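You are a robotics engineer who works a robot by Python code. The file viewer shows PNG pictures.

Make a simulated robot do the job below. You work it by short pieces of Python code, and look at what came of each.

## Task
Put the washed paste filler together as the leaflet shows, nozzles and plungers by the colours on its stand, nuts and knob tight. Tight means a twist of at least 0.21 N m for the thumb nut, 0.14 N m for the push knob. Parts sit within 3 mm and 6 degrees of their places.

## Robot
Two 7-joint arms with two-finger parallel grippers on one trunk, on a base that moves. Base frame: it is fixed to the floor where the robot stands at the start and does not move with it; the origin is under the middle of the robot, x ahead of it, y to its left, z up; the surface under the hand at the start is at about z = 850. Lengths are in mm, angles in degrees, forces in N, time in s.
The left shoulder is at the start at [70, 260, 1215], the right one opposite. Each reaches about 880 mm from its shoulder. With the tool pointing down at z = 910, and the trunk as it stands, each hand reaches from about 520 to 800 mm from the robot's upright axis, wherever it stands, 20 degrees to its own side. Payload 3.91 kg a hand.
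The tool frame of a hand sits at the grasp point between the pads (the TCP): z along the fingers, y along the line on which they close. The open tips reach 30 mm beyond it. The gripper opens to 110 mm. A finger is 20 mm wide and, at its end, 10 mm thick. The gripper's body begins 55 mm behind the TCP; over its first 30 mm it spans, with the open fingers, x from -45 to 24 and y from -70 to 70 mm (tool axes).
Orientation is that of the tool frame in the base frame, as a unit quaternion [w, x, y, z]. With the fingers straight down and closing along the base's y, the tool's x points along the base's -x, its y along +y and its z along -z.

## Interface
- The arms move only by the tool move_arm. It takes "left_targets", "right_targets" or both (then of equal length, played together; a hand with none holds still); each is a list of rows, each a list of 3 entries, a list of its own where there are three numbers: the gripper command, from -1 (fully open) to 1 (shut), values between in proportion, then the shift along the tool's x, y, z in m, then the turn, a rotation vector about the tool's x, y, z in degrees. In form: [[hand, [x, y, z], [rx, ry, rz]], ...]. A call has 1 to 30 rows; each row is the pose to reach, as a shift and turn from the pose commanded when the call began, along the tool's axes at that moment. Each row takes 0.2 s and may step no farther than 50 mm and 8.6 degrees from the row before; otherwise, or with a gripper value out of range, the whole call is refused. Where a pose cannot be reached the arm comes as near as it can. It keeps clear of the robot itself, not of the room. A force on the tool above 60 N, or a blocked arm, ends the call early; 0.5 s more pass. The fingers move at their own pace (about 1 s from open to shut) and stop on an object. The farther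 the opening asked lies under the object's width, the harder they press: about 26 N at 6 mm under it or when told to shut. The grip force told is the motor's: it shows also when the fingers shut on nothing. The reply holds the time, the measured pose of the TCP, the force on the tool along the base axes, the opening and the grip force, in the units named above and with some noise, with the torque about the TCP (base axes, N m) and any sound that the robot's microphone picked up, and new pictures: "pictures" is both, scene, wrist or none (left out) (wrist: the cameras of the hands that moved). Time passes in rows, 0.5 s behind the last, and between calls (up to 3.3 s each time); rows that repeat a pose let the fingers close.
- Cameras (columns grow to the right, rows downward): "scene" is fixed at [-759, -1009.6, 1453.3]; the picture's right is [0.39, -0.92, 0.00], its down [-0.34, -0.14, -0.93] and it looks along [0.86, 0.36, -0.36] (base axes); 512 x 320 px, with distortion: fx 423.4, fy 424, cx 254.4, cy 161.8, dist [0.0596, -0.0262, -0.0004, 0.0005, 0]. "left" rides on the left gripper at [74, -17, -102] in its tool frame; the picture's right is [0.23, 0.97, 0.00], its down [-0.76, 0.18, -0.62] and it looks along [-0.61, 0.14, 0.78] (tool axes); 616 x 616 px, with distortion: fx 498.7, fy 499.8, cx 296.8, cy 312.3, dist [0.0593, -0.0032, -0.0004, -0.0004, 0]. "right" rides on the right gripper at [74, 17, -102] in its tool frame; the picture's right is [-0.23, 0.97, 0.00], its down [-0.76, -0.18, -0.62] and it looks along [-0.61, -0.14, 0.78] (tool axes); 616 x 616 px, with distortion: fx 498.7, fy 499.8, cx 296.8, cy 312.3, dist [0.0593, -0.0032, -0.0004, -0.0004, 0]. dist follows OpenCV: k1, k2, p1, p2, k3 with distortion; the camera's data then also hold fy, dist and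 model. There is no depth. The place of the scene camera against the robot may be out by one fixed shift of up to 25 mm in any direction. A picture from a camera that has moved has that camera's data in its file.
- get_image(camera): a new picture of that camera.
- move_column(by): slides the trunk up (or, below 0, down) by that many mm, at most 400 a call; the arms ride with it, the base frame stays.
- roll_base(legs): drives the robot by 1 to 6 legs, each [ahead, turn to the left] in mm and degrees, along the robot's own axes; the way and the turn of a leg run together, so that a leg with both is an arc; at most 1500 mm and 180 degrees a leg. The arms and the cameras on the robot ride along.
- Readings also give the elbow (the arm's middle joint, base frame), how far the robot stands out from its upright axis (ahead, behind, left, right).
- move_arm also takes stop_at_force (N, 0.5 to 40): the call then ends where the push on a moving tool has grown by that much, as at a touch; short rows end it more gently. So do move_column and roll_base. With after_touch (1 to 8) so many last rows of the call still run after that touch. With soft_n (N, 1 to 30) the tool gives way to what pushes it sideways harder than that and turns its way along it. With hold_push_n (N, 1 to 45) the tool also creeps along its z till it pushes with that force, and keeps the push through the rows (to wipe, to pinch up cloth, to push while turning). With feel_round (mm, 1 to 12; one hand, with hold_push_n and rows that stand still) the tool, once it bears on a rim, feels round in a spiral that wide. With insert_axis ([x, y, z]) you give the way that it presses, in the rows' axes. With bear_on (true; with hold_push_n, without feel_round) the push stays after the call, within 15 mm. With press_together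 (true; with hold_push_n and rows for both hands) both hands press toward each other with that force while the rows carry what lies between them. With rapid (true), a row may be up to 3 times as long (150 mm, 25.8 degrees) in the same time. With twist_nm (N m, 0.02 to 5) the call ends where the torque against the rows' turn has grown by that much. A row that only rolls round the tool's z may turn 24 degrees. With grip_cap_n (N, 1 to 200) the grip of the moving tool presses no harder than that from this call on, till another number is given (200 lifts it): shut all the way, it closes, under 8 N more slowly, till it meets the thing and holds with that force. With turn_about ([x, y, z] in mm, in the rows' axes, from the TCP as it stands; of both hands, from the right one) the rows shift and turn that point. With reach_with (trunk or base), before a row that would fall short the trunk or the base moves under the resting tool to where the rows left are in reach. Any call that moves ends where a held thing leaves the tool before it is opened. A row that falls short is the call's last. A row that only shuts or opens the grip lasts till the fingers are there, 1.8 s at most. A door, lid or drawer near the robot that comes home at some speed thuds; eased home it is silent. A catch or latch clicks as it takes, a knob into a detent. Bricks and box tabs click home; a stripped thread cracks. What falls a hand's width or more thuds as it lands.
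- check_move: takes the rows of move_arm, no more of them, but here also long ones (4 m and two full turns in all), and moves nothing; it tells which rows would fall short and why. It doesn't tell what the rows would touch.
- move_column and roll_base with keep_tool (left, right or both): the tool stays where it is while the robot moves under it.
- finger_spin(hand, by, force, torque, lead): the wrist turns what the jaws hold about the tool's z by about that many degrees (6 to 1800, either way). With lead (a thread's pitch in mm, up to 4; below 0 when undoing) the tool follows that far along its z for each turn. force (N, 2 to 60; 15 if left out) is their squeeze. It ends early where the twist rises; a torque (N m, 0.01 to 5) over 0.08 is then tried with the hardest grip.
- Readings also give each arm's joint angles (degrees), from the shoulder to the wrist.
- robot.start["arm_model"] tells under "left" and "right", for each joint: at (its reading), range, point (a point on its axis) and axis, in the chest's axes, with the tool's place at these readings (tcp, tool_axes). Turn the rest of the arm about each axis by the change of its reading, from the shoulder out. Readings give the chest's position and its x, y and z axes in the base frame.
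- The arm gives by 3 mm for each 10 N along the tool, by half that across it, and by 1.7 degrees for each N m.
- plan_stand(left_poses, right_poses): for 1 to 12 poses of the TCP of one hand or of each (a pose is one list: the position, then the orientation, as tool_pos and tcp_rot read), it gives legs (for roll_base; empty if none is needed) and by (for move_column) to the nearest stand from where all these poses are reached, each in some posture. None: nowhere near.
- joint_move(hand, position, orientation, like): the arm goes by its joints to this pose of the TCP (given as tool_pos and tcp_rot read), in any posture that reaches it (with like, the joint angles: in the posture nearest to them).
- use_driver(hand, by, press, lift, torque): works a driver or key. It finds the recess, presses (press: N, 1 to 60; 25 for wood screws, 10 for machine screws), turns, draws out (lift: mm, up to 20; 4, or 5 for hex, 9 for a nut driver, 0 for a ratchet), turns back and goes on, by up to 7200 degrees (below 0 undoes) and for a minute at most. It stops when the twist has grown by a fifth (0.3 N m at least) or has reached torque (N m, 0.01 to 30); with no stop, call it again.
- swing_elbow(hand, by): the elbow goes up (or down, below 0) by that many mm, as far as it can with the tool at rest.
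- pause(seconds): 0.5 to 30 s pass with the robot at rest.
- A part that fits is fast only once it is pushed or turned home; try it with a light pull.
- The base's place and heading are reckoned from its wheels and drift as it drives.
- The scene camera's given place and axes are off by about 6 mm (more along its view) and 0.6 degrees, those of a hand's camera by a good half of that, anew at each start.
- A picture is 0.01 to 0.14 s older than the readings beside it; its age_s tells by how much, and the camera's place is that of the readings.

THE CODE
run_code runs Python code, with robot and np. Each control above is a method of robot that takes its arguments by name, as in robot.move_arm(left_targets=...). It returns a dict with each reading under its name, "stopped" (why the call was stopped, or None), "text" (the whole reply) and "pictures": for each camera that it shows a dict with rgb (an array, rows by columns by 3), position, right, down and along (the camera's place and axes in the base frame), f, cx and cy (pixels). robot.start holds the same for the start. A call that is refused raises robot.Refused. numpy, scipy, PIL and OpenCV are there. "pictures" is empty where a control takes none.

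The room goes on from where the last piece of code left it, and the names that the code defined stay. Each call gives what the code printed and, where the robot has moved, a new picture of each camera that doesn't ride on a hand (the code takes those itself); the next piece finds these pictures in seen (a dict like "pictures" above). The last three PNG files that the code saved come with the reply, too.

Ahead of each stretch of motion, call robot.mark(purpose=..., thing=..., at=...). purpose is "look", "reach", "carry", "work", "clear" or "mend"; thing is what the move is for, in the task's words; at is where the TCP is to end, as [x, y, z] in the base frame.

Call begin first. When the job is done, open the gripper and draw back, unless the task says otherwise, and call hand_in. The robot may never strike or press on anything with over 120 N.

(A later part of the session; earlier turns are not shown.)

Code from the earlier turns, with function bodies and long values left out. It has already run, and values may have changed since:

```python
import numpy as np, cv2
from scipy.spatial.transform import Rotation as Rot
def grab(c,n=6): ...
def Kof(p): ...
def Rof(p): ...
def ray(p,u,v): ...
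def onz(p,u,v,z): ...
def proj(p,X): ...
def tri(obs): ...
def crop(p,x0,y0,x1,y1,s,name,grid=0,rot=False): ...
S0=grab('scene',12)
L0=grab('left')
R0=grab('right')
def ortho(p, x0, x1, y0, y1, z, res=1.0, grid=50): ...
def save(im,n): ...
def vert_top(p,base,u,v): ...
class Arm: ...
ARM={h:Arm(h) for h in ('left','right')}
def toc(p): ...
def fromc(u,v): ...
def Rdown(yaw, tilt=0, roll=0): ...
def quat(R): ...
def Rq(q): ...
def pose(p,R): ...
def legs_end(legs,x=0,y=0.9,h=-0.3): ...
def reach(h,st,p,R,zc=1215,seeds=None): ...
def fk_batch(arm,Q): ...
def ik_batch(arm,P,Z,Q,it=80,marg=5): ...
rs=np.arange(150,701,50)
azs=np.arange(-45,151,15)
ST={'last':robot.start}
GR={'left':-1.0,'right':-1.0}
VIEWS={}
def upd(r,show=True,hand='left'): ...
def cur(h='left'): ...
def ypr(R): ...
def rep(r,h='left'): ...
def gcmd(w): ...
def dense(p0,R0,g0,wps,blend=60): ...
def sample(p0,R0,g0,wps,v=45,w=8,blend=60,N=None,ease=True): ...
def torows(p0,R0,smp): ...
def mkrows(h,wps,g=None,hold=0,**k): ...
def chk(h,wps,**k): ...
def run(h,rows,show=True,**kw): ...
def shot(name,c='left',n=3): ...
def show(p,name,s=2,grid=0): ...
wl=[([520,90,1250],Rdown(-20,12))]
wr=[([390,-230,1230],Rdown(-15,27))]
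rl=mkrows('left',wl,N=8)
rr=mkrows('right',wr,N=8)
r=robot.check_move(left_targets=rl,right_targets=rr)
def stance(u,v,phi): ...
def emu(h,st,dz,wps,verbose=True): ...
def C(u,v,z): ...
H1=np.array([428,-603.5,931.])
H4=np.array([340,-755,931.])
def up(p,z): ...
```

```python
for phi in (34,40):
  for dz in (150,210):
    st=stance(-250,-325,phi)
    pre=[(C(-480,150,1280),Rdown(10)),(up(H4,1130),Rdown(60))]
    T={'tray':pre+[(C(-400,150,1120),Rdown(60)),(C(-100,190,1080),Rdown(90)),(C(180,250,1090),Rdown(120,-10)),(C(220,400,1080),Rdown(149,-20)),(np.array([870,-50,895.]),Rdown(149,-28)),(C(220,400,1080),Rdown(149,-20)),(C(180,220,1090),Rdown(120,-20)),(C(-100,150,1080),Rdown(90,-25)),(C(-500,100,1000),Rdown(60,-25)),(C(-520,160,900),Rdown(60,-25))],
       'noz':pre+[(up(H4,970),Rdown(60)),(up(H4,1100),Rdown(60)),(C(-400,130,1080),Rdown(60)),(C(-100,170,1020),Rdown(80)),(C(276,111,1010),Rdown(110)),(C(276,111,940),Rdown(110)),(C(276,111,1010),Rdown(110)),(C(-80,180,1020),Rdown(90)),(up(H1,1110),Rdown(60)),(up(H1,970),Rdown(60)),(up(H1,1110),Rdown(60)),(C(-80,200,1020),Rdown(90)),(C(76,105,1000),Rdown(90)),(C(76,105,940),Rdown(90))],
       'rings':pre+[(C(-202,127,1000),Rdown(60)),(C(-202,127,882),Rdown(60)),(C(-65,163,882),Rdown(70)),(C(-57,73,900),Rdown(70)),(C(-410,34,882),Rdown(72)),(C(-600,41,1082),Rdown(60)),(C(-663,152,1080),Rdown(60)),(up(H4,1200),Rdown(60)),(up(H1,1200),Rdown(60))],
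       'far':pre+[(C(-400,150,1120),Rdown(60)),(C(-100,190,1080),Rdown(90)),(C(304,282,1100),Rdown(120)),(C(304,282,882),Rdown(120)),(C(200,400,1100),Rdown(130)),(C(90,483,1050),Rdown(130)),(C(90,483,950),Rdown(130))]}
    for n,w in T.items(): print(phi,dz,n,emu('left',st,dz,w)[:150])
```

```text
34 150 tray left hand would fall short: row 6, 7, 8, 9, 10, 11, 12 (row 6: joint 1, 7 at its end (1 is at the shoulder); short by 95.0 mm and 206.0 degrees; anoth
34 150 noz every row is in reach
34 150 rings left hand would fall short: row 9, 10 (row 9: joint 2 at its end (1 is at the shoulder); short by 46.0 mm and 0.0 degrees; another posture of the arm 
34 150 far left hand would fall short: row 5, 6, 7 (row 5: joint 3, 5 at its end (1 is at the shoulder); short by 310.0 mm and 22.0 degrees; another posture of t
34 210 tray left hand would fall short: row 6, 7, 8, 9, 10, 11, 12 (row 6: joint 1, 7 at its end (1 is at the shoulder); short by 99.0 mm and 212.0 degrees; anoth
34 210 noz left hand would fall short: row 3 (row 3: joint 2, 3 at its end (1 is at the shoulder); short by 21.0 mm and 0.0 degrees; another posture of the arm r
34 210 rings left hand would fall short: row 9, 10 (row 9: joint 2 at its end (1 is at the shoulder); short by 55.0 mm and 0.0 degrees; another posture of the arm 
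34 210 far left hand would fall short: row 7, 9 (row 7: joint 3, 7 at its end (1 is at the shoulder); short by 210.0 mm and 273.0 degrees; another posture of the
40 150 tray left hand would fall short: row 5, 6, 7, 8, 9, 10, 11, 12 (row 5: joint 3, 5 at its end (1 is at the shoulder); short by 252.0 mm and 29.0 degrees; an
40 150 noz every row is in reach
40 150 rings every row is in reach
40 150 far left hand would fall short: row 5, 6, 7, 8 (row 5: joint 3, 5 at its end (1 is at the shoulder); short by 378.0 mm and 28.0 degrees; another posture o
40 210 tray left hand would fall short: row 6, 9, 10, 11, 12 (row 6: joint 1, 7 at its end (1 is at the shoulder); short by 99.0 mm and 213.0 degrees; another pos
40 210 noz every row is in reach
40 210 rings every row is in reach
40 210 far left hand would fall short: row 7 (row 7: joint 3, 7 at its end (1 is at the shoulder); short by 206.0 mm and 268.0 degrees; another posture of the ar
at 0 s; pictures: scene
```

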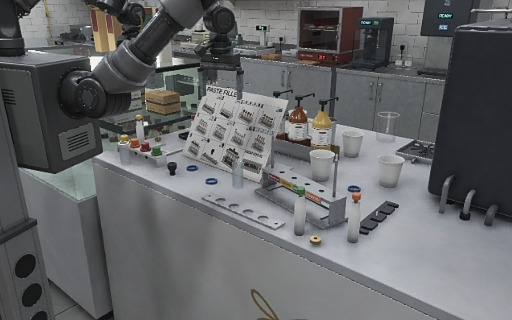

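```python
st=stance(-250,-325,40); print(st)
d=np.array(st[:2])-[0,0.9]; a=np.degrees(np.arctan2(d[1],d[0]))
legs=[[0,float(a+0.3)],[float(np.linalg.norm(d)),0],[0,float(st[2]-a)]]; print(legs,legs_end(legs))
endp=np.array([st[0],st[1],0])+Rot.from_euler('z',st[2],degrees=True).apply([452,-67,1202])
robot.mark(purpose='reach',thing='paste filler stand and its parts',at=[float(x) for x in endp])
r=upd(robot.roll_base(legs=legs)); ST['epoch']=1
print(r['text'])
show(shot('L1','left'),'a.png'); show(shot('R1','right'),'b.png')
```

```text
(np.float64(-13.132607468635868), np.float64(-258.2315523344789), -57.7)
[[0, -92.60122826237993], [259.46411465596174, 0], [0, 35.20122826237993]] (array([ -13.13260747, -258.23155233]), np.float64(-57.699999999999996))
t=9.9 stop=stopped in leg 2: the robot was blocked (the scanner: something stands in the base's way); the commanded pose is now the measured one left p=[ -40.  -683.9 1202.8] ytr=[-8.773e+01  8.000e-02  8.000e-02] F=[1.0, -0.3, 0.1] T=[-0.02, 0.01, 0.02] w=110.0 g=0.0 q=[142.7, -11.7, -117.6, 85.5, -52.1, 54.1, -166.8] chest=[8.4, -228.8, 1214.6]
   >> ['stops so far: 1', "stopped in leg 2: the robot was blocked (the scanner: something stands in the base's way); the commanded pose is now the measured one"]
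clock: 9.9
left_tool_pos: [-40.0, -683.9, 1202.8]
left_tcp_rot: [0.001, 0.693, 0.721, 0.0]
left_contact_force: [1.0, -0.3, 0.1]
left_wrist_torque: [-0.02, 0.01, 0.02]
left_gripper_width: 110.0
left_grip_force: 0.0
left_joint angles: [142.7, -11.7, -117.6, 85.5, -52.1, 54.1, -166.8]
left_elbow: [178.5, -526.0, 1497.0]
right_tool_pos: [-407.5, -616.4, 1195.5]
right_tcp_rot: [0.0, 0.694, 0.72, 0.0]
right_contact_force: [-0.2, -0.1, -0.6]
right_wrist_torque: [0.02, 0.02, 0.01]
right_gripper_width: 109.9
right_grip_force: 0.1
right_joint angles: [-8.1, 134.2, 22.1, 121.6, -70.9, 41.3, 141.1]
right_elbow: [-508.1, -384.0, 1481.2]
trunk travel left (down, up): [-725.0, 215.0]
robot x, y, heading: [14.1, -230.9, -87.5]
stands out: [502.0, 284.0, 327.0, 607.0]
chest position: [8.4, -228.8, 1214.6]
chest axes: [[0.0381, -0.9993, -0.0001], [0.9993, 0.0381, 0.0002], [-0.0002, -0.0001, 1.0]]
stops so far: 1
stopped in leg 2: the robot was blocked (the scanner: something stands in the base's way); the commanded pose is now the measured one
at 10 s; pictures: scene, a.png, b.png
```

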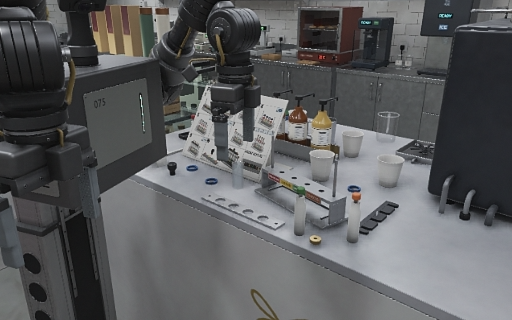

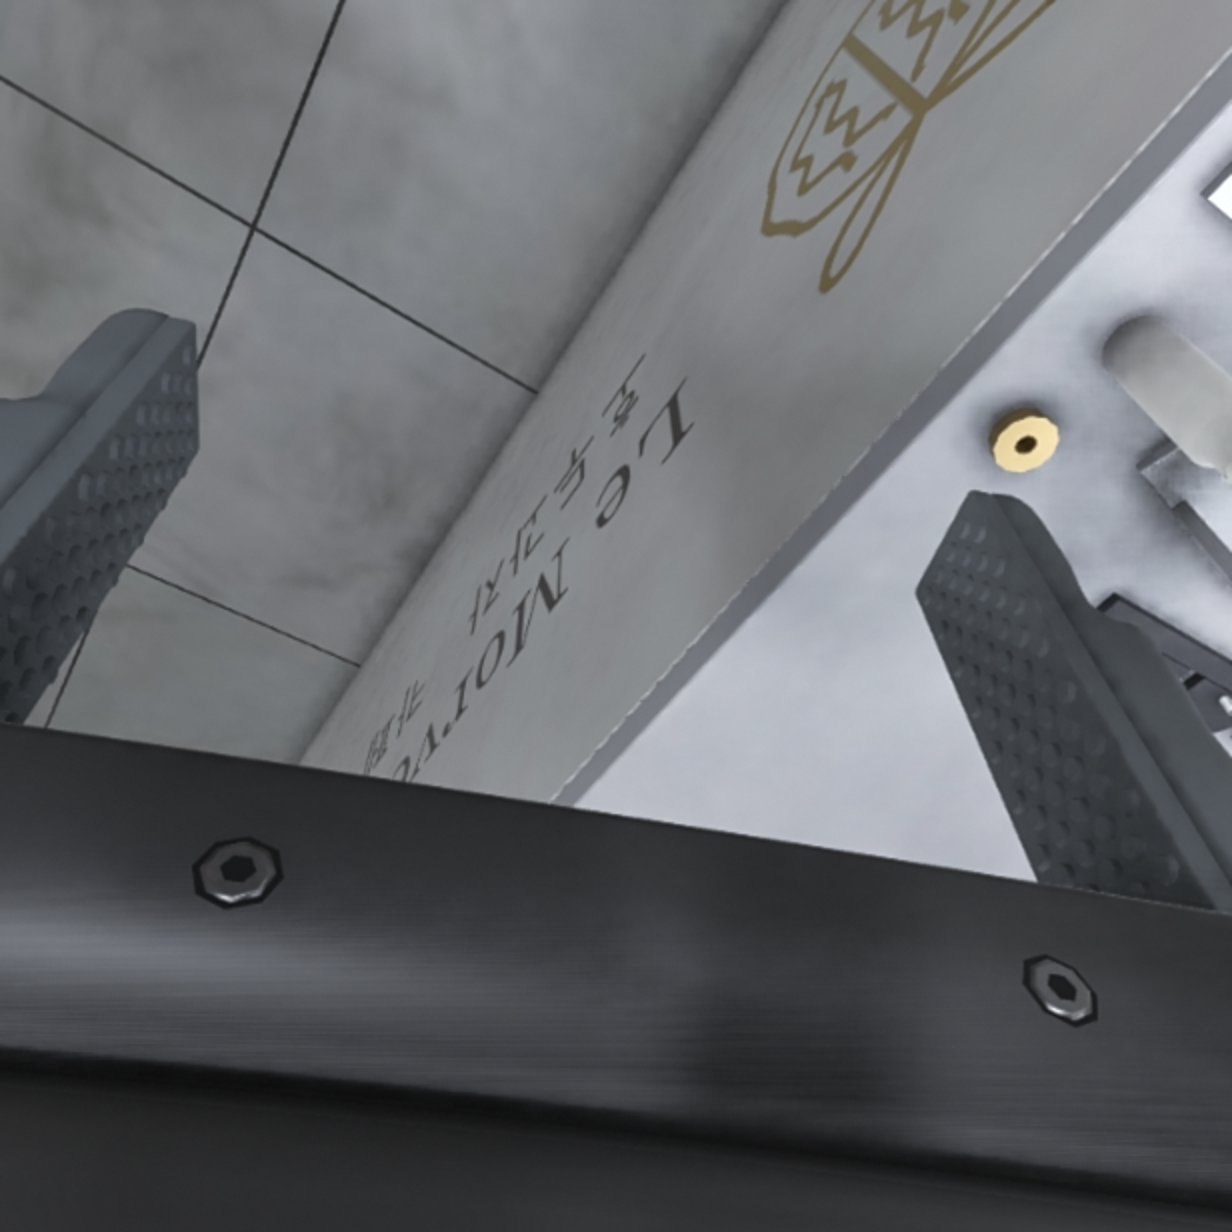

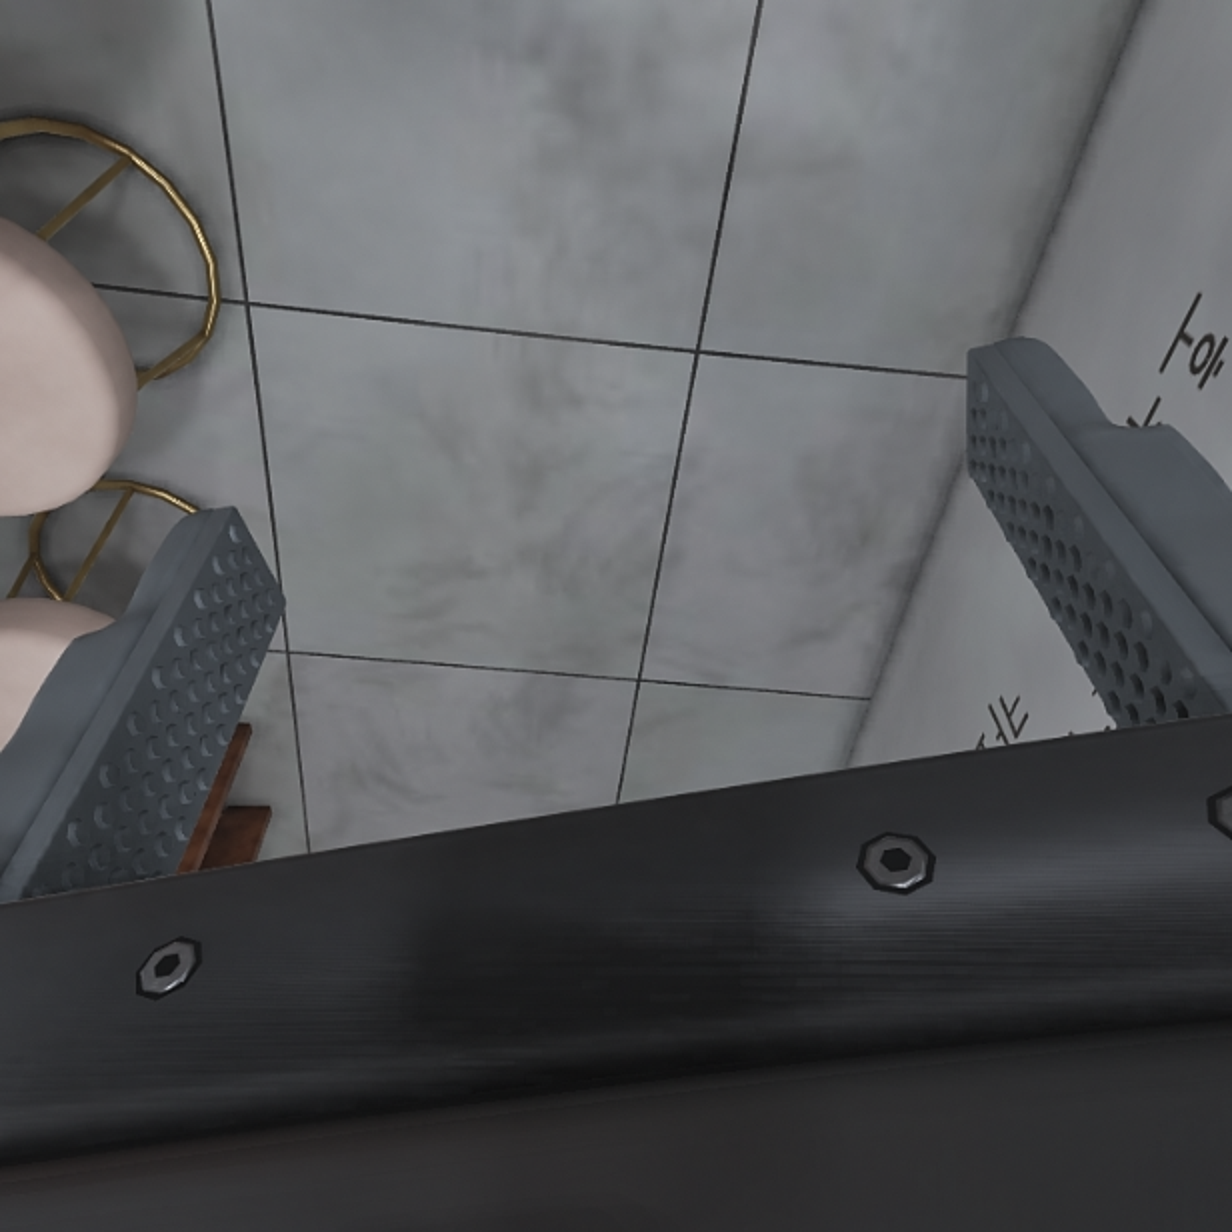

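```python
L1=VIEWS['L1'];R1=VIEWS['R1']
for uv in [(615,27),(288,403)]: print('top edge',toc(onz(L1,*uv,850)))
for uv in [(392,0),(150,382)]: print('floor edge',toc(onz(L1,*uv,0)))
for uv in [(571,0),(421,384)]: print('floor edge R',toc(onz(R1,*uv,0)))
print('nut2',onz(L1,512.5,222,862), 'scene',onz(S0,315,237.7,862))
print('axis',toc(np.array([14.1,-230.9])))
for uv in [(602,144),(417,0)]: print('L0 edge',toc(onz(L0,*uv,850)))
show(shot('S1','scene'),'a.png',3)
ps=[pose([340,-755,970],Rdown(60)),pose([562,110,940],Rdown(100))]
print(robot.plan_stand(left_poses=ps))
ps=[pose([340,-755,970],Rdown(60)),pose([733,85,885],Rdown(100))]
print(robot.plan_stand(left_poses=ps))
ps=[pose([880,-50,890],Rdown(149))]
print(robot.plan_stand(left_poses=ps))
```

```text
top edge [-529.87369781  -13.37388843]
top edge [-1039.86429619     8.0294001 ]
floor edge [-621.75645531    1.04749281]
floor edge [-2044.22210531    22.60621859]
floor edge R [-736.31350729   10.56549642]
floor edge R [-1950.30021131    21.80505538]
nut2 [ 205.62491295 -784.45131691  862.        ] scene [ 192.76349481 -780.2759257   862.        ]
axis [-215.68266986 -307.36623935]
L0 edge [357.14479134  -1.09661343]
L0 edge [143.88088235  -3.29434469]
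{'stopped': None, 'text': 'legs: []\nby: 0.0', 'legs': [], 'by': 0.0, 'pictures': {}}
{'stopped': None, 'text': 'legs: [[-75.0, 0.0]]\nby: -100.0', 'legs': [[-75.0, 0.0]], 'by': -100.0, 'pictures': {}}
{'stopped': None, 'text': 'legs: [[0.0, -18.4], [-237.2, 0.0], [0.0, 18.4]]\nby: -100.0', 'legs': [[0.0, -18.4], [-237.2, 0.0], [0.0, 18.4]], 'by': -100.0, 'pictures': {}}
at 10 s; pictures: scene, a.png
```

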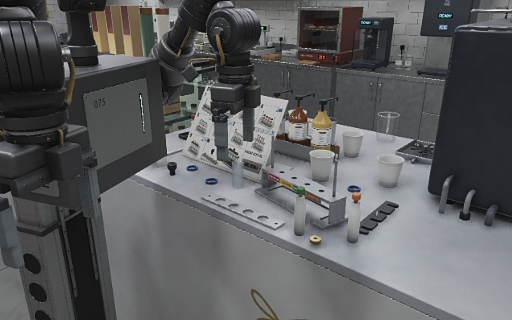

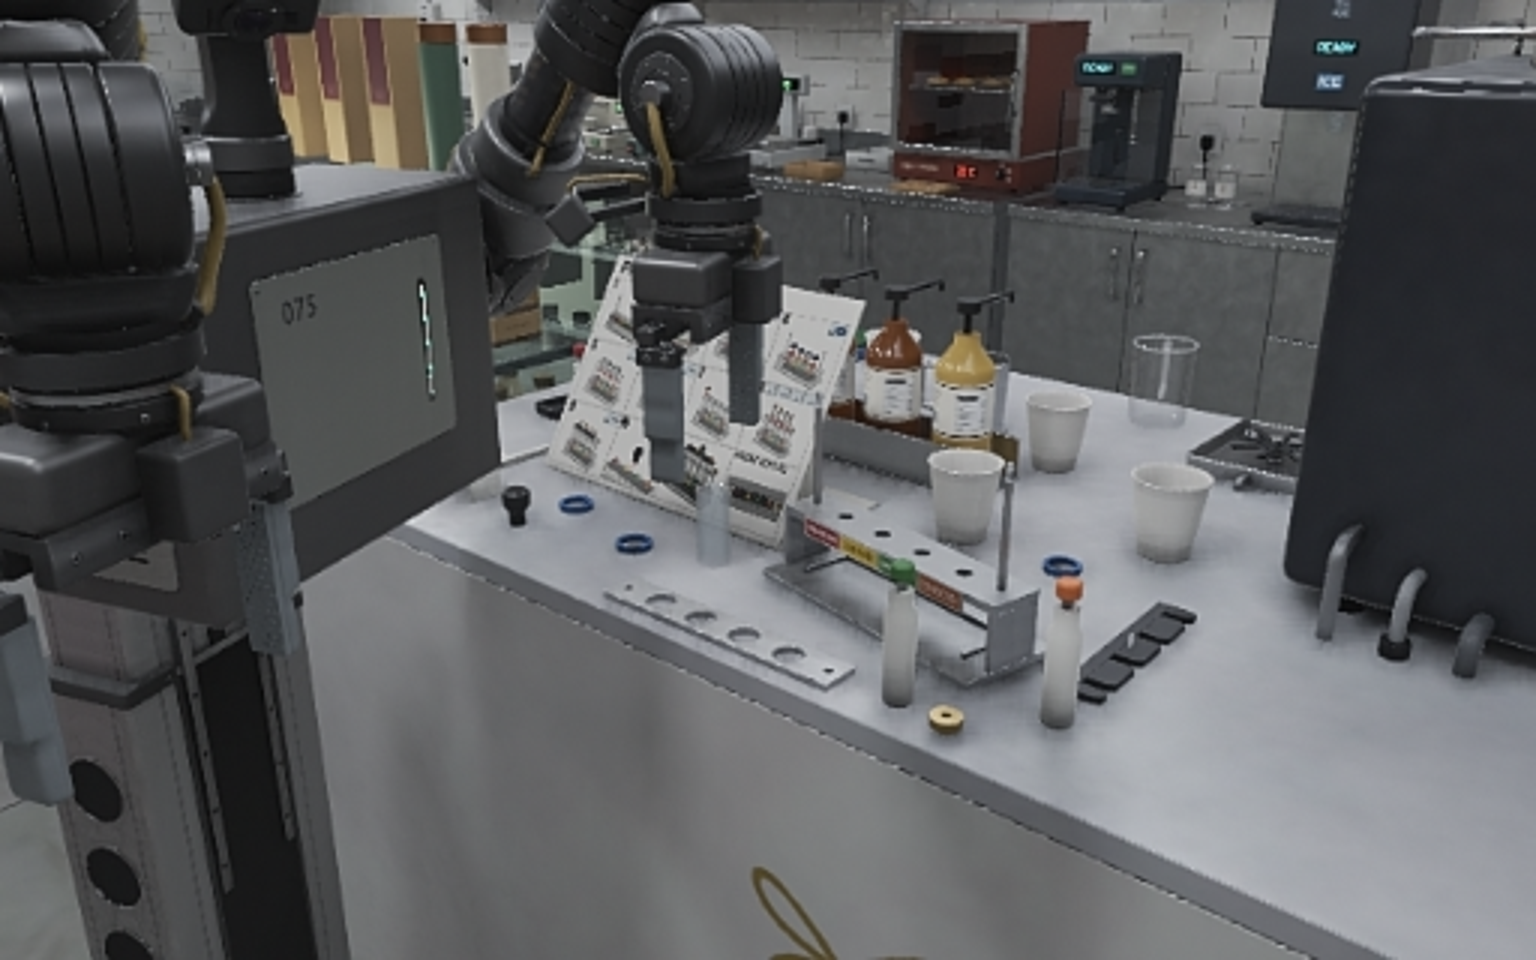

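```python
x0,y0,h0=ST['last']['robot x, y, heading']
for rp in ([340,-755,970],[300,-700,970],[250,-700,900],[430,-600,970],[400,-920,890]):
    r=robot.plan_stand(right_poses=[pose(rp,Rdown(-120))])
    if r.get('legs') is not None:
        pp,h=legs_end(r['legs'],x0,y0,h0); print(rp,r['legs'],r['by'],'end',toc(pp).round(),round(h+17.7,1))
    else: print(rp,r['text'])
for lp in ([560,-815,885],[400,-920,890],[860,-180,950],[733,85,885]):
    r=robot.plan_stand(left_poses=[pose(lp,Rdown(100))])
    if r.get('legs') is not None:
        pp,h=legs_end(r['legs'],x0,y0,h0); print(lp,r['legs'],r['by'],'end',toc(pp).round(),round(h+17.7,1))
    else: print(lp,r['text'])
```

```text
[340, -755, 970] [[0.0, 60.0]] 0.0 end [-216. -307.] -9.8
[300, -700, 970] [[0.0, 60.0]] 0.0 end [-216. -307.] -9.8
[250, -700, 900] [[0.0, 30.0]] 100.0 end [-216. -307.] -39.8
[430, -600, 970] [[0.0, 60.0]] 0.0 end [-216. -307.] -9.8
[400, -920, 890] [[0.0, 90.0]] 0.0 end [-216. -307.] 20.2
[560, -815, 885] [[0.0, -26.6], [167.7, 0.0], [0.0, 26.6]] 0.0 end [-382. -326.] -69.8
[400, -920, 890] [[0.0, -26.6], [167.7, 0.0], [0.0, 26.6]] 0.0 end [-382. -326.] -69.8
[860, -180, 950] [[0.0, -18.4], [-237.2, 0.0], [0.0, 18.4]] 0.0 end [  21. -315.] -69.8
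[733, 85, 885] [[-75.0, 0.0]] -100.0 end [-145. -333.] -69.8
at 10 s; pictures: scene
```

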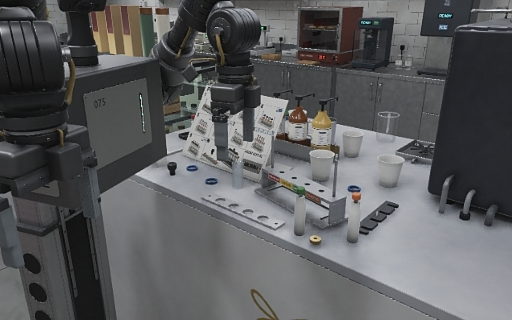

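```python
for phi in (41,45,49):
  for dz in (170,210):
    st=stance(-216,-303,phi)
    pre=[(C(-480,150,1280),Rdown(10)),(up(H4,1130),Rdown(60))]
    T={'tray':pre+[(C(-400,150,1100),Rdown(60)),(C(-100,180,1020),Rdown(100)),(C(170,190,1030),Rdown(140)),(C(220,380,1050),Rdown(160,-10)),(np.array([870,-50,895.]),Rdown(149,-20)),(C(220,380,1050),Rdown(160,-10)),(C(170,190,1050),Rdown(140,-10)),(C(-100,150,1040),Rdown(100,-20)),(C(-500,100,1000),Rdown(60,-20)),(C(-520,160,900),Rdown(60,-20))],
       'noz':pre+[(up(H4,970),Rdown(60)),(up(H4,1100),Rdown(60)),(C(-400,130,1080),Rdown(60)),(C(-100,180,1020),Rdown(80)),(C(276,111,1010),Rdown(110)),(C(276,111,940),Rdown(110)),(C(276,111,1010),Rdown(110)),(C(-80,180,1020),Rdown(90)),(up(H1,1110),Rdown(60)),(up(H1,970),Rdown(60)),(up(H1,1110),Rdown(60)),(C(-80,200,1020),Rdown(90)),(C(76,105,1000),Rdown(90)),(C(76,105,940),Rdown(90)),(C(165,29,1040),Rdown(110)),(C(165,29,940),Rdown(110))],
       'rings':pre+[(C(-202,127,1000),Rdown(60)),(C(-202,127,882),Rdown(60)),(C(-65,163,882),Rdown(70)),(C(-57,73,900),Rdown(70)),(C(-410,34,882),Rdown(72)),(C(-600,41,1082),Rdown(60)),(C(-663,152,1080),Rdown(60)),(up(H4,1200),Rdown(60)),(up(H1,1200),Rdown(60))],
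       'far':pre+[(C(-400,150,1100),Rdown(60)),(C(-100,180,1020),Rdown(100)),(C(170,190,1030),Rdown(140)),(C(304,282,1030),Rdown(150)),(C(304,282,882),Rdown(150)),(C(200,400,1060),Rdown(150)),(C(90,483,1050),Rdown(150)),(C(90,483,950),Rdown(150))]}
    for n,w in T.items(): print(phi,dz,n,emu('left',st,dz,w)[:150])
```

```text
41 170 tray left hand would fall short: row 5, 10, 11, 12 (row 5: joint 3, 7 at its end (1 is at the shoulder); short by 184.0 mm and 217.0 degrees; another postu
41 170 noz every row is in reach
41 170 rings every row is in reach
41 170 far left hand would fall short: row 5 (row 5: joint 3, 7 at its end (1 is at the shoulder); short by 184.0 mm and 217.0 degrees; another posture of the ar
41 210 tray left hand would fall short: row 5, 10, 11, 12 (row 5: joint 7 at its end (1 is at the shoulder); short by 188.0 mm and 221.0 degrees; another posture 
41 210 noz every row is in reach
41 210 rings left hand would fall short: row 9 (row 9: joint 2, 3 at its end (1 is at the shoulder); short by 6.0 mm and 0.0 degrees; another posture of the arm re
41 210 far left hand would fall short: row 5 (row 5: joint 7 at its end (1 is at the shoulder); short by 188.0 mm and 221.0 degrees; another posture of the arm r
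45 170 tray left hand would fall short: row 5, 10, 11, 12 (row 5: joint 5, 7 at its end (1 is at the shoulder); short by 185.0 mm and 219.0 degrees; another postu
45 170 noz every row is in reach
45 170 rings every row is in reach
45 170 far left hand would fall short: row 5 (row 5: joint 5, 7 at its end (1 is at the shoulder); short by 185.0 mm and 219.0 degrees; another posture of the ar
45 210 tray left hand would fall short: row 5, 10, 11, 12 (row 5: joint 7 at its end (1 is at the shoulder); short by 190.0 mm and 224.0 degrees; another posture 
45 210 noz every row is in reach
45 210 rings every row is in reach
45 210 far left hand would fall short: row 5 (row 5: joint 7 at its end (1 is at the shoulder); short by 190.0 mm and 224.0 degrees; another posture of the arm r
49 170 tray left hand would fall short: row 5, 10, 11, 12 (row 5: joint 5, 7 at its end (1 is at the shoulder); short by 187.0 mm and 222.0 degrees; another postu
49 170 noz every row is in reach
49 170 rings every row is in reach
49 170 far left hand would fall short: row 5 (row 5: joint 5, 7 at its end (1 is at the shoulder); short by 187.0 mm and 222.0 degrees; another posture of the ar
49 210 tray left hand would fall short: row 5, 10, 11, 12 (row 5: joint 7 at its end (1 is at the shoulder); short by 192.0 mm and 227.0 degrees; another posture 
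49 210 noz every row is in reach
49 210 rings every row is in reach
49 210 far left hand would fall short: row 5 (row 5: joint 7 at its end (1 is at the shoulder); short by 192.0 mm and 227.0 degrees; another posture of the arm r
at 10 s; pictures: scene
```

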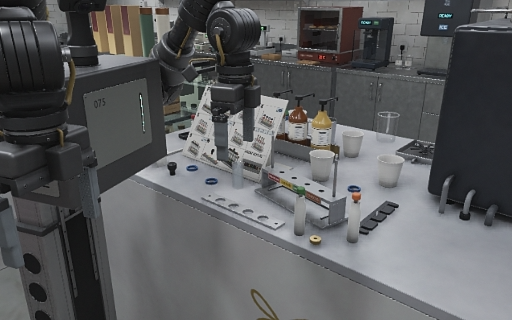

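```python
def torows(p0,R0,smp):
    rows=[];prev=np.zeros(3)
    for p,R,g in smp:
        rv=Rot.from_matrix(R0.T@R).as_rotvec(); n=np.linalg.norm(rv)
        if n>1e-6:
            alt=rv*(1-2*np.pi/n)
            if np.linalg.norm(alt-prev)<np.linalg.norm(rv-prev): rv=alt
        prev=rv
        rows.append([float(np.clip(g,-1,1)),[float(a) for a in R0.T@(p-p0)/1000],[float(a) for a in np.degrees(rv)]])
    return rows
endp=np.array([14,-231,0])+Rot.from_euler('z',-61.7,degrees=True).apply([452,-67,1202])
robot.mark(purpose='reach',thing='paste filler stand and its parts',at=[float(x) for x in endp])
r=upd(robot.roll_base(legs=[[0,26]])); ST['epoch']=2
print(r['robot x, y, heading'])
show(shot('L2','left'),'a.png'); show(shot('R2','right'),'b.png')
```

```text
t=12.1 stop=None left p=[ 161.4 -660.3 1202. ] ytr=[-6.226e+01 -1.000e-01 -6.000e-02] F=[0.3, 0.2, 0.1] T=[0.0, 0.0, 0.0] w=110.0 g=0.1 q=[142.7, -11.7, -117.6, 85.5, -52.0, 54.0, -166.7] chest=[8.8, -229.8, 1215.5]
   >> ['stops so far: 1']
[10.5, -229.6, -62.3]
at 12 s; pictures: scene, a.png, b.png
```

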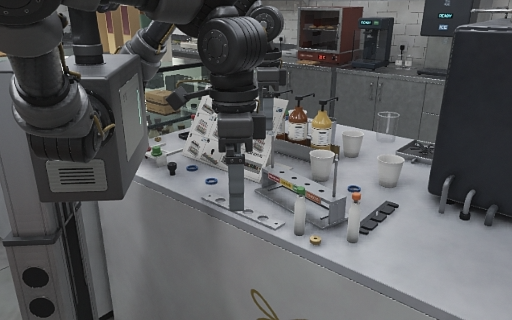

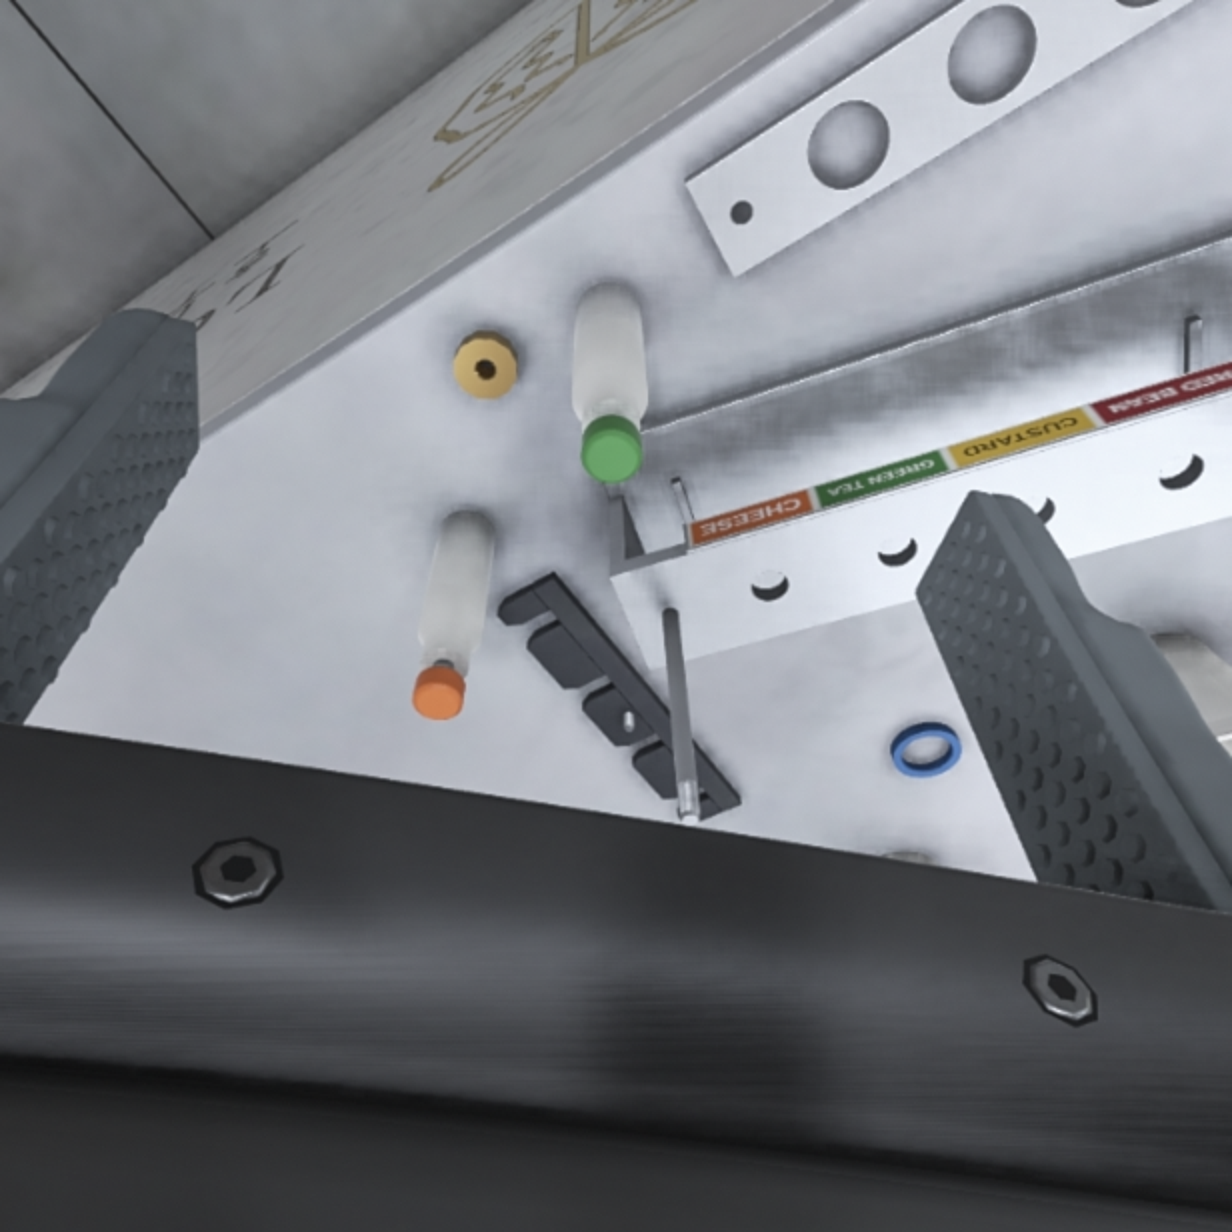

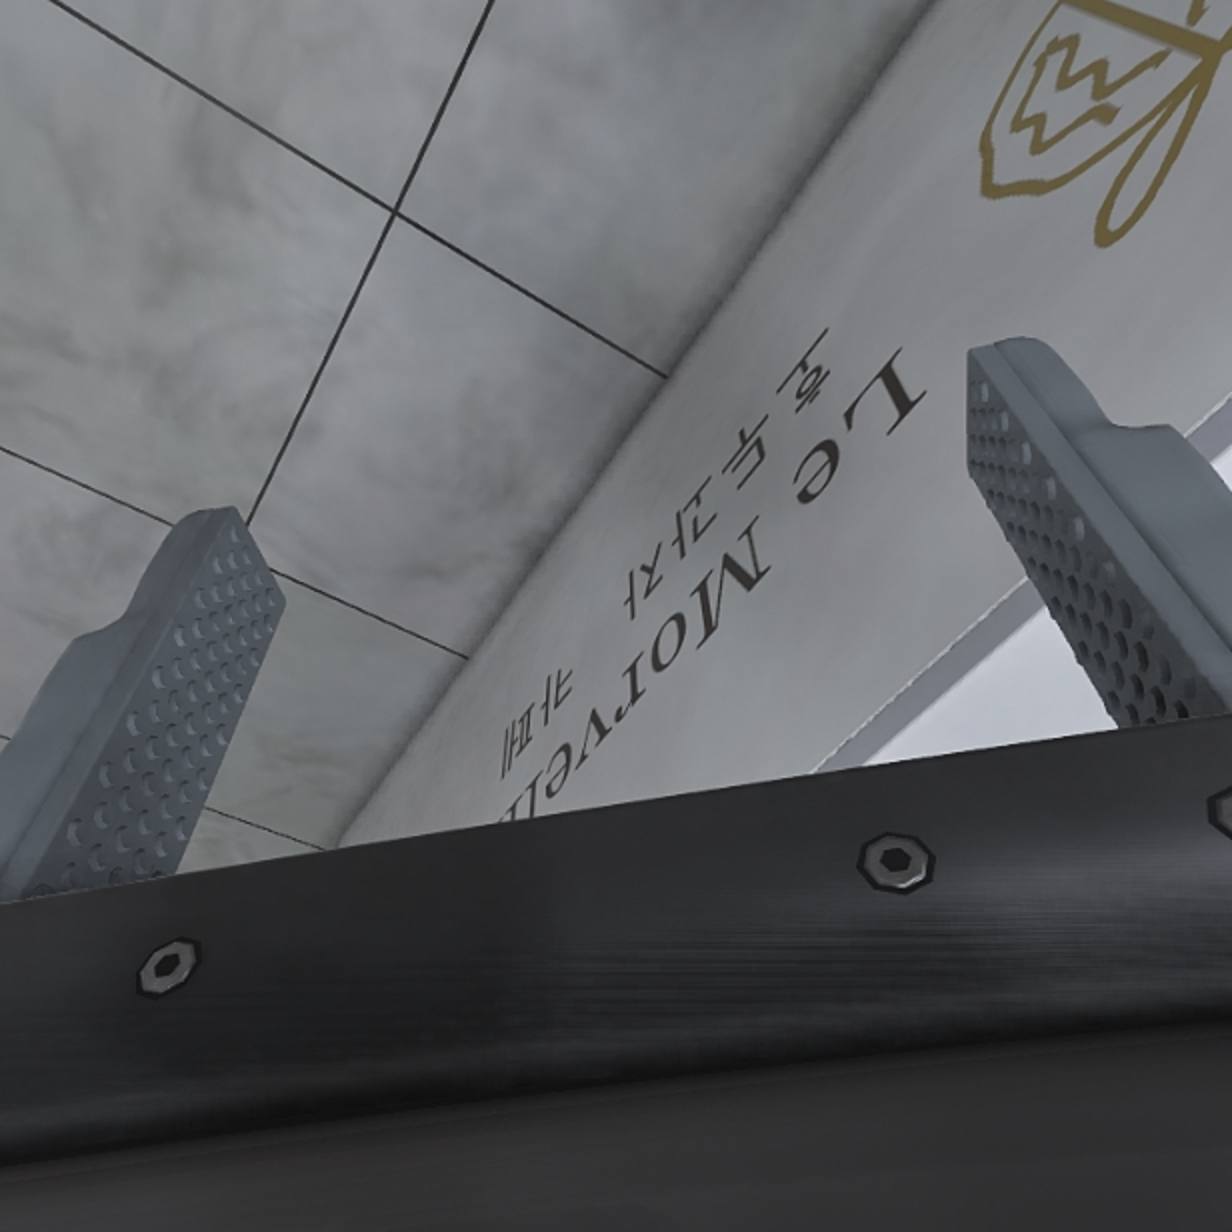

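```python
robot.mark(purpose='reach',thing='drip tray',at=[float(x) for x in cur('left')[0]])
r=upd(robot.move_column(by=185,keep_tool='both')); rep(r,'right')
def camR(h):
    if h=='left': p=L0; s=robot.start
    else: p=R0; s=robot.start
    Rt=Rq(s[h+'_tcp_rot']); return Rt.T@(np.array(p['position'])-s[h+'_tool_pos']), Rof(p)@Rt
print(camR('left'),camR('right'))
for yaw,tilt,roll in [(20,100,0),(20,90,0),(15,80,0)]:
    R=Rdown(yaw,tilt,roll); pc=np.array([-90,-790,1130.]); p=pc-R@np.array([74,17,-102.])
    print(p); chk('right',[(p,R)])
chk('left',[([345,-700,1150],Rdown(60))])
```

```text
t=15.3 stop=None left p=[ 158.1 -661.4 1200.7] ytr=[-6.226e+01 -6.000e-02  1.000e-01] F=[0.5, -0.1, 0.4] T=[-0.02, 0.0, 0.01] w=110.0 g=0.0 q=[123.5, -14.3, -122.1, 94.8, -46.5, 29.2, -158.9] chest=[8.8, -228.7, 1398.4]
   >> ['stops so far: 1']
t=15.3 stop=None right p=[-202.5 -757.6 1194.3] ytr=[-62.52  -0.     0.  ] F=[-0.2, 0.9, 0.5] T=[0.04, 0.0, -0.02] w=109.9 g=0.1 q=[-31.2, 124.5, 19.3, 131.0, -58.6, 11.4, 149.4] chest=[8.8, -228.7, 1398.4]
   >> ['stops so far: 1']
(array([  73.3,  -15.6, -100.2]), array([[ 0.2273,  0.9739,  0.    ],
       [-0.7621,  0.1779, -0.6225],
       [-0.6062,  0.1415,  0.7826]])) (array([  73.43385317,   16.85316615, -101.9       ]), array([[-0.22565215,  0.97415325, -0.001     ],
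       [-0.76105548, -0.17697824, -0.6241    ],
       [-0.60818138, -0.14008392,  0.7814    ]]))
[  -1.86818399 -776.01366441 1220.58788784]
17 rows: right hand would fall short: row 14, 15, 16, 17 (row 14: joint 1 at its end (1 is at the shoulder); short by 4.0 mm and 2.0 degrees; another posture of the arm reaches the last pose; with reach_with the robot looks for a place from which the rows are in reach)
[  11.66298976 -771.08871993 1204.        ]
17 rows: right hand would fall short: row 15, 16, 17 (row 15: joint 1 at its end (1 is at the shoulder); short by 9.0 mm and 5.0 degrees; another posture of the arm reaches the last pose; with reach_with the robot looks for a place from which the rows are in reach)
[  23.83966371 -777.09644911 1185.1636596 ]
15 rows: right hand would fall short: row 14, 15 (row 14: joint 1 at its end (1 is at the shoulder); short by 7.0 mm and 3.0 degrees; another posture of the arm reaches the last pose; with reach_with the robot looks for a place from which the rows are in reach)
17 rows: every row is in reach
at 15 s; pictures: scene
```

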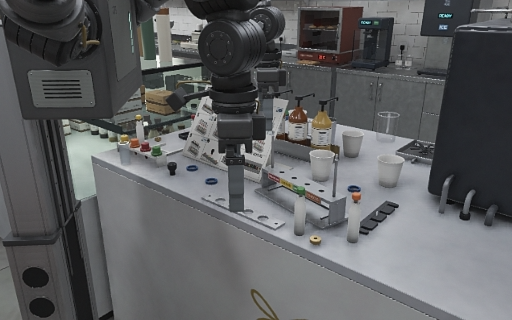

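```python
for i in range(4):
    r=robot.get_image(camera='left'); p=r['pictures']['left']; print(p['position'],p['along'],p['age_s'],r['taken'], float(p['rgb'].astype(float).mean()))
print(r['text'])
for n in ('L0','L1','L2','R0','R1','R2'):
    p=VIEWS[n];s=p['state'];h=p['cam'];Rt=Rq(s[h+'_tcp_rot']); print(n,(Rt.T@(np.array(p['position'])-s[h+'_tool_pos'])).round(1),(Rof(p)@Rt)[2].round(4))
for h in ('left','right'):
    s=ST['last'];pp,RR=ARM[h].fk(s[h+'_joint angles']);A=np.array(s['chest axes']).T
    print(h,A@pp+s['chest position'],s[h+'_tool_pos'],ypr(A@RR), robot.get_image(camera=h)['pictures'][h]['position']-cur(h)[1]@np.array([74,-17 if h=='left' else 17,-102]))
for yaw,tilt,roll in [(20,48,0),(25,45,0)]:
    R=Rdown(yaw,tilt,roll); pc=np.array([-90,-790,1130.]); p=pc-R@np.array([74,17,-102.])
    print(p); chk('right',[(p,R)])
```

```text
[ 108.7 -603.3 1302. ] [ 0.4055 -0.4715 -0.7831] 0.111  132.4975236478889
[ 108.7 -603.3 1302. ] [ 0.4055 -0.4715 -0.7831] 0.111  103.17124690785406
[ 108.7 -603.3 1302. ] [ 0.4055 -0.4715 -0.7831] 0.111  117.3665168030022
[ 108.7 -603.3 1302. ] [ 0.4055 -0.4715 -0.7831] 0.111  118.22103836369259
taken
L0 [  73.3  -15.6 -100.2] [-0.6062  0.1415  0.7826]
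L1 [  74.4  -18.1 -100.6] [-0.6052  0.1397  0.7838]
L2 [  74.3  -19.5 -101.2] [-0.608   0.143   0.7809]
R0 [  73.4   16.9 -101.9] [-0.6082 -0.1401  0.7814]
R1 [  73.8   16.4 -103.1] [-0.6072 -0.1409  0.7819]
R2 [  74.    16.8 -102.3] [-0.6068 -0.1401  0.7825]
left [ 159.03056355 -659.31175917 1201.27706996] [158.1, -661.4, 1200.7] [-6.237e+01 -1.100e-01  4.000e-02] [ 158.29409855 -660.70899737 1199.95279323]
right [-200.77667805 -757.415641   1195.3784916 ] [-202.5, -757.6, 1194.3] [-6.237e+01 -1.000e-02 -2.000e-02] [-200.63155442 -757.99417925 1194.8       ]
[  33.57327361 -763.11402879 1116.74139524]
14 rows: every row is in reach
[  29.97523369 -752.81205436 1110.20101013]
14 rows: every row is in reach
at 15 s; pictures: scene
```

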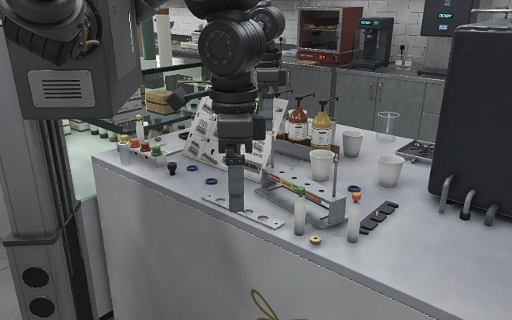

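```python
CMD={}
def both(wl,wr,**kw):
    n=max(len(mkrows('left',wl)),len(mkrows('right',wr)))
    rl=mkrows('left',wl,N=n);rr=mkrows('right',wr,N=n)
    t=robot.check_move(left_targets=rl,right_targets=rr)['text']
    if 'every row' not in t: print(t); return None
    r=robot.move_arm(left_targets=rl,right_targets=rr,**kw); GR['left']=rl[-1][0];GR['right']=rr[-1][0]
    upd(r); rep(r,'right'); return r
Robs=Rdown(26,46); pobs=np.array([-95,-790,1130.])-Robs@np.array([74,17,-102.])
robot.mark(purpose='look',thing='leaflet and paste filler stand',at=[250,-660,1110])
r=both([([250,-660,1110],Rdown(-10))],[(pobs,Robs)])
show(shot('L3','left',8),'a.png'); show(shot('R3','right',8),'b.png')
```

```text
t=18.6 stop=None left p=[ 249.3 -658.7 1110.4] ytr=[-9.98 -0.12  0.1 ] F=[-1.2, -1.2, -0.5] T=[0.02, 0.02, 0.01] w=110.0 g=0.1 q=[108.6, -4.0, -125.4, 94.8, -52.0, 15.8, -119.4] chest=[7.4, -229.3, 1401.5]
   >> ["left joints allow a turn about the tool's z of: [60.0, -300.0]", "right joints allow a turn about the tool's z of: [100.0, -240.0]", 'stops so far: 1']
t=18.6 stop=None right p=[  25.3 -751.4 1113.7] ytr=[2.598e+01 4.603e+01 1.000e-02] F=[-0.6, -1.0, 0.9] T=[0.02, -0.02, -0.03] w=109.9 g=0.1 q=[-67.0, 135.6, 24.5, 112.2, 2.4, 21.0, 66.8] chest=[7.4, -229.3, 1401.5]
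   >> ["left joints allow a turn about the tool's z of: [60.0, -300.0]", "right joints allow a turn about the tool's z of: [100.0, -240.0]", 'stops so far: 1']
at 19 s; pictures: scene, a.png, b.png
```

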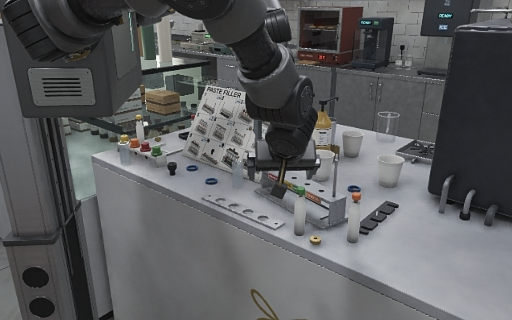

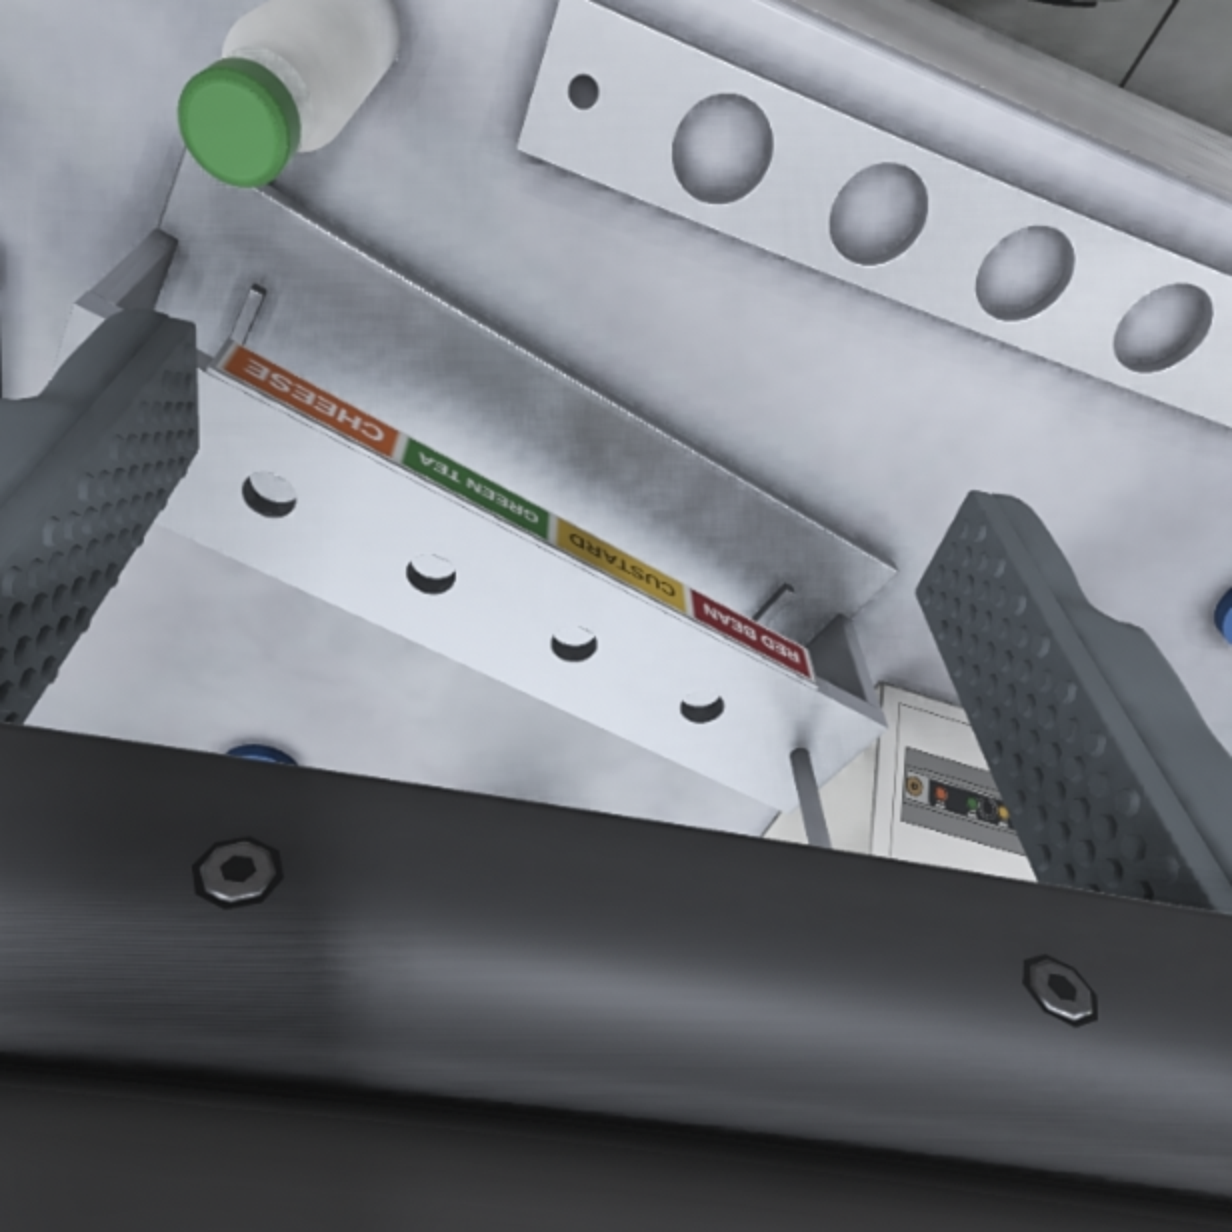

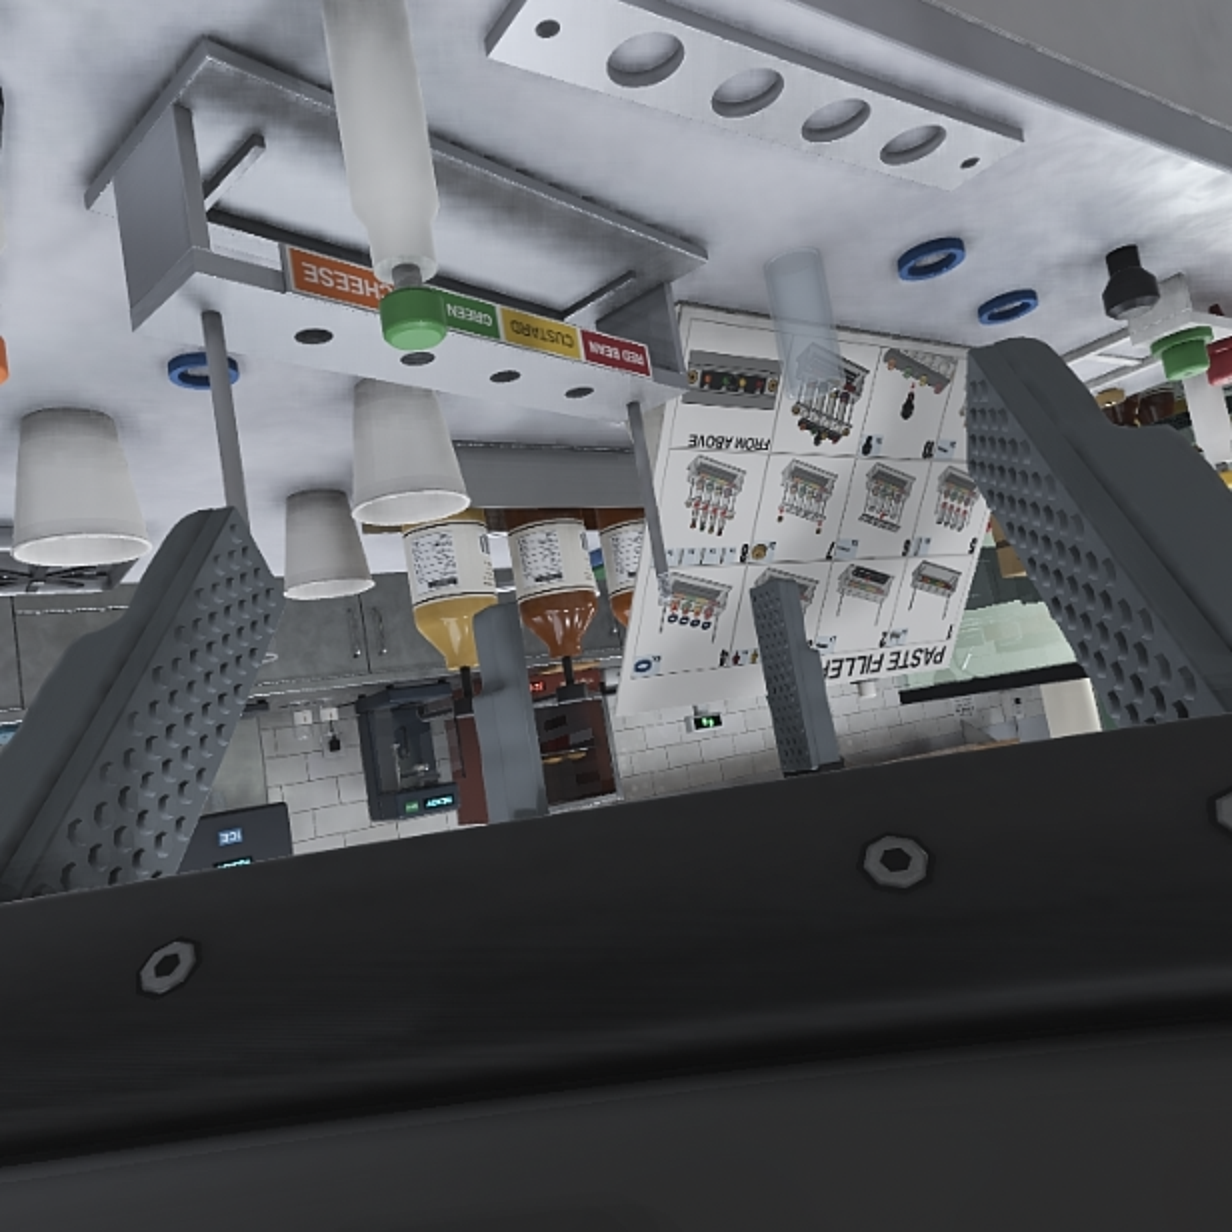

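```python
L3=VIEWS['L3'];R3=VIEWS['R3'];L2=VIEWS['L2']
crop(R3,300,150,500,365,6,'a.png',rot=True)
crop(R3,30,0,370,300,4,'b.png',grid=20)
crop(L3,20,60,460,430,3,'c.png',grid=20)
```

```text
at 19 s; pictures: a.png, b.png, c.png
```

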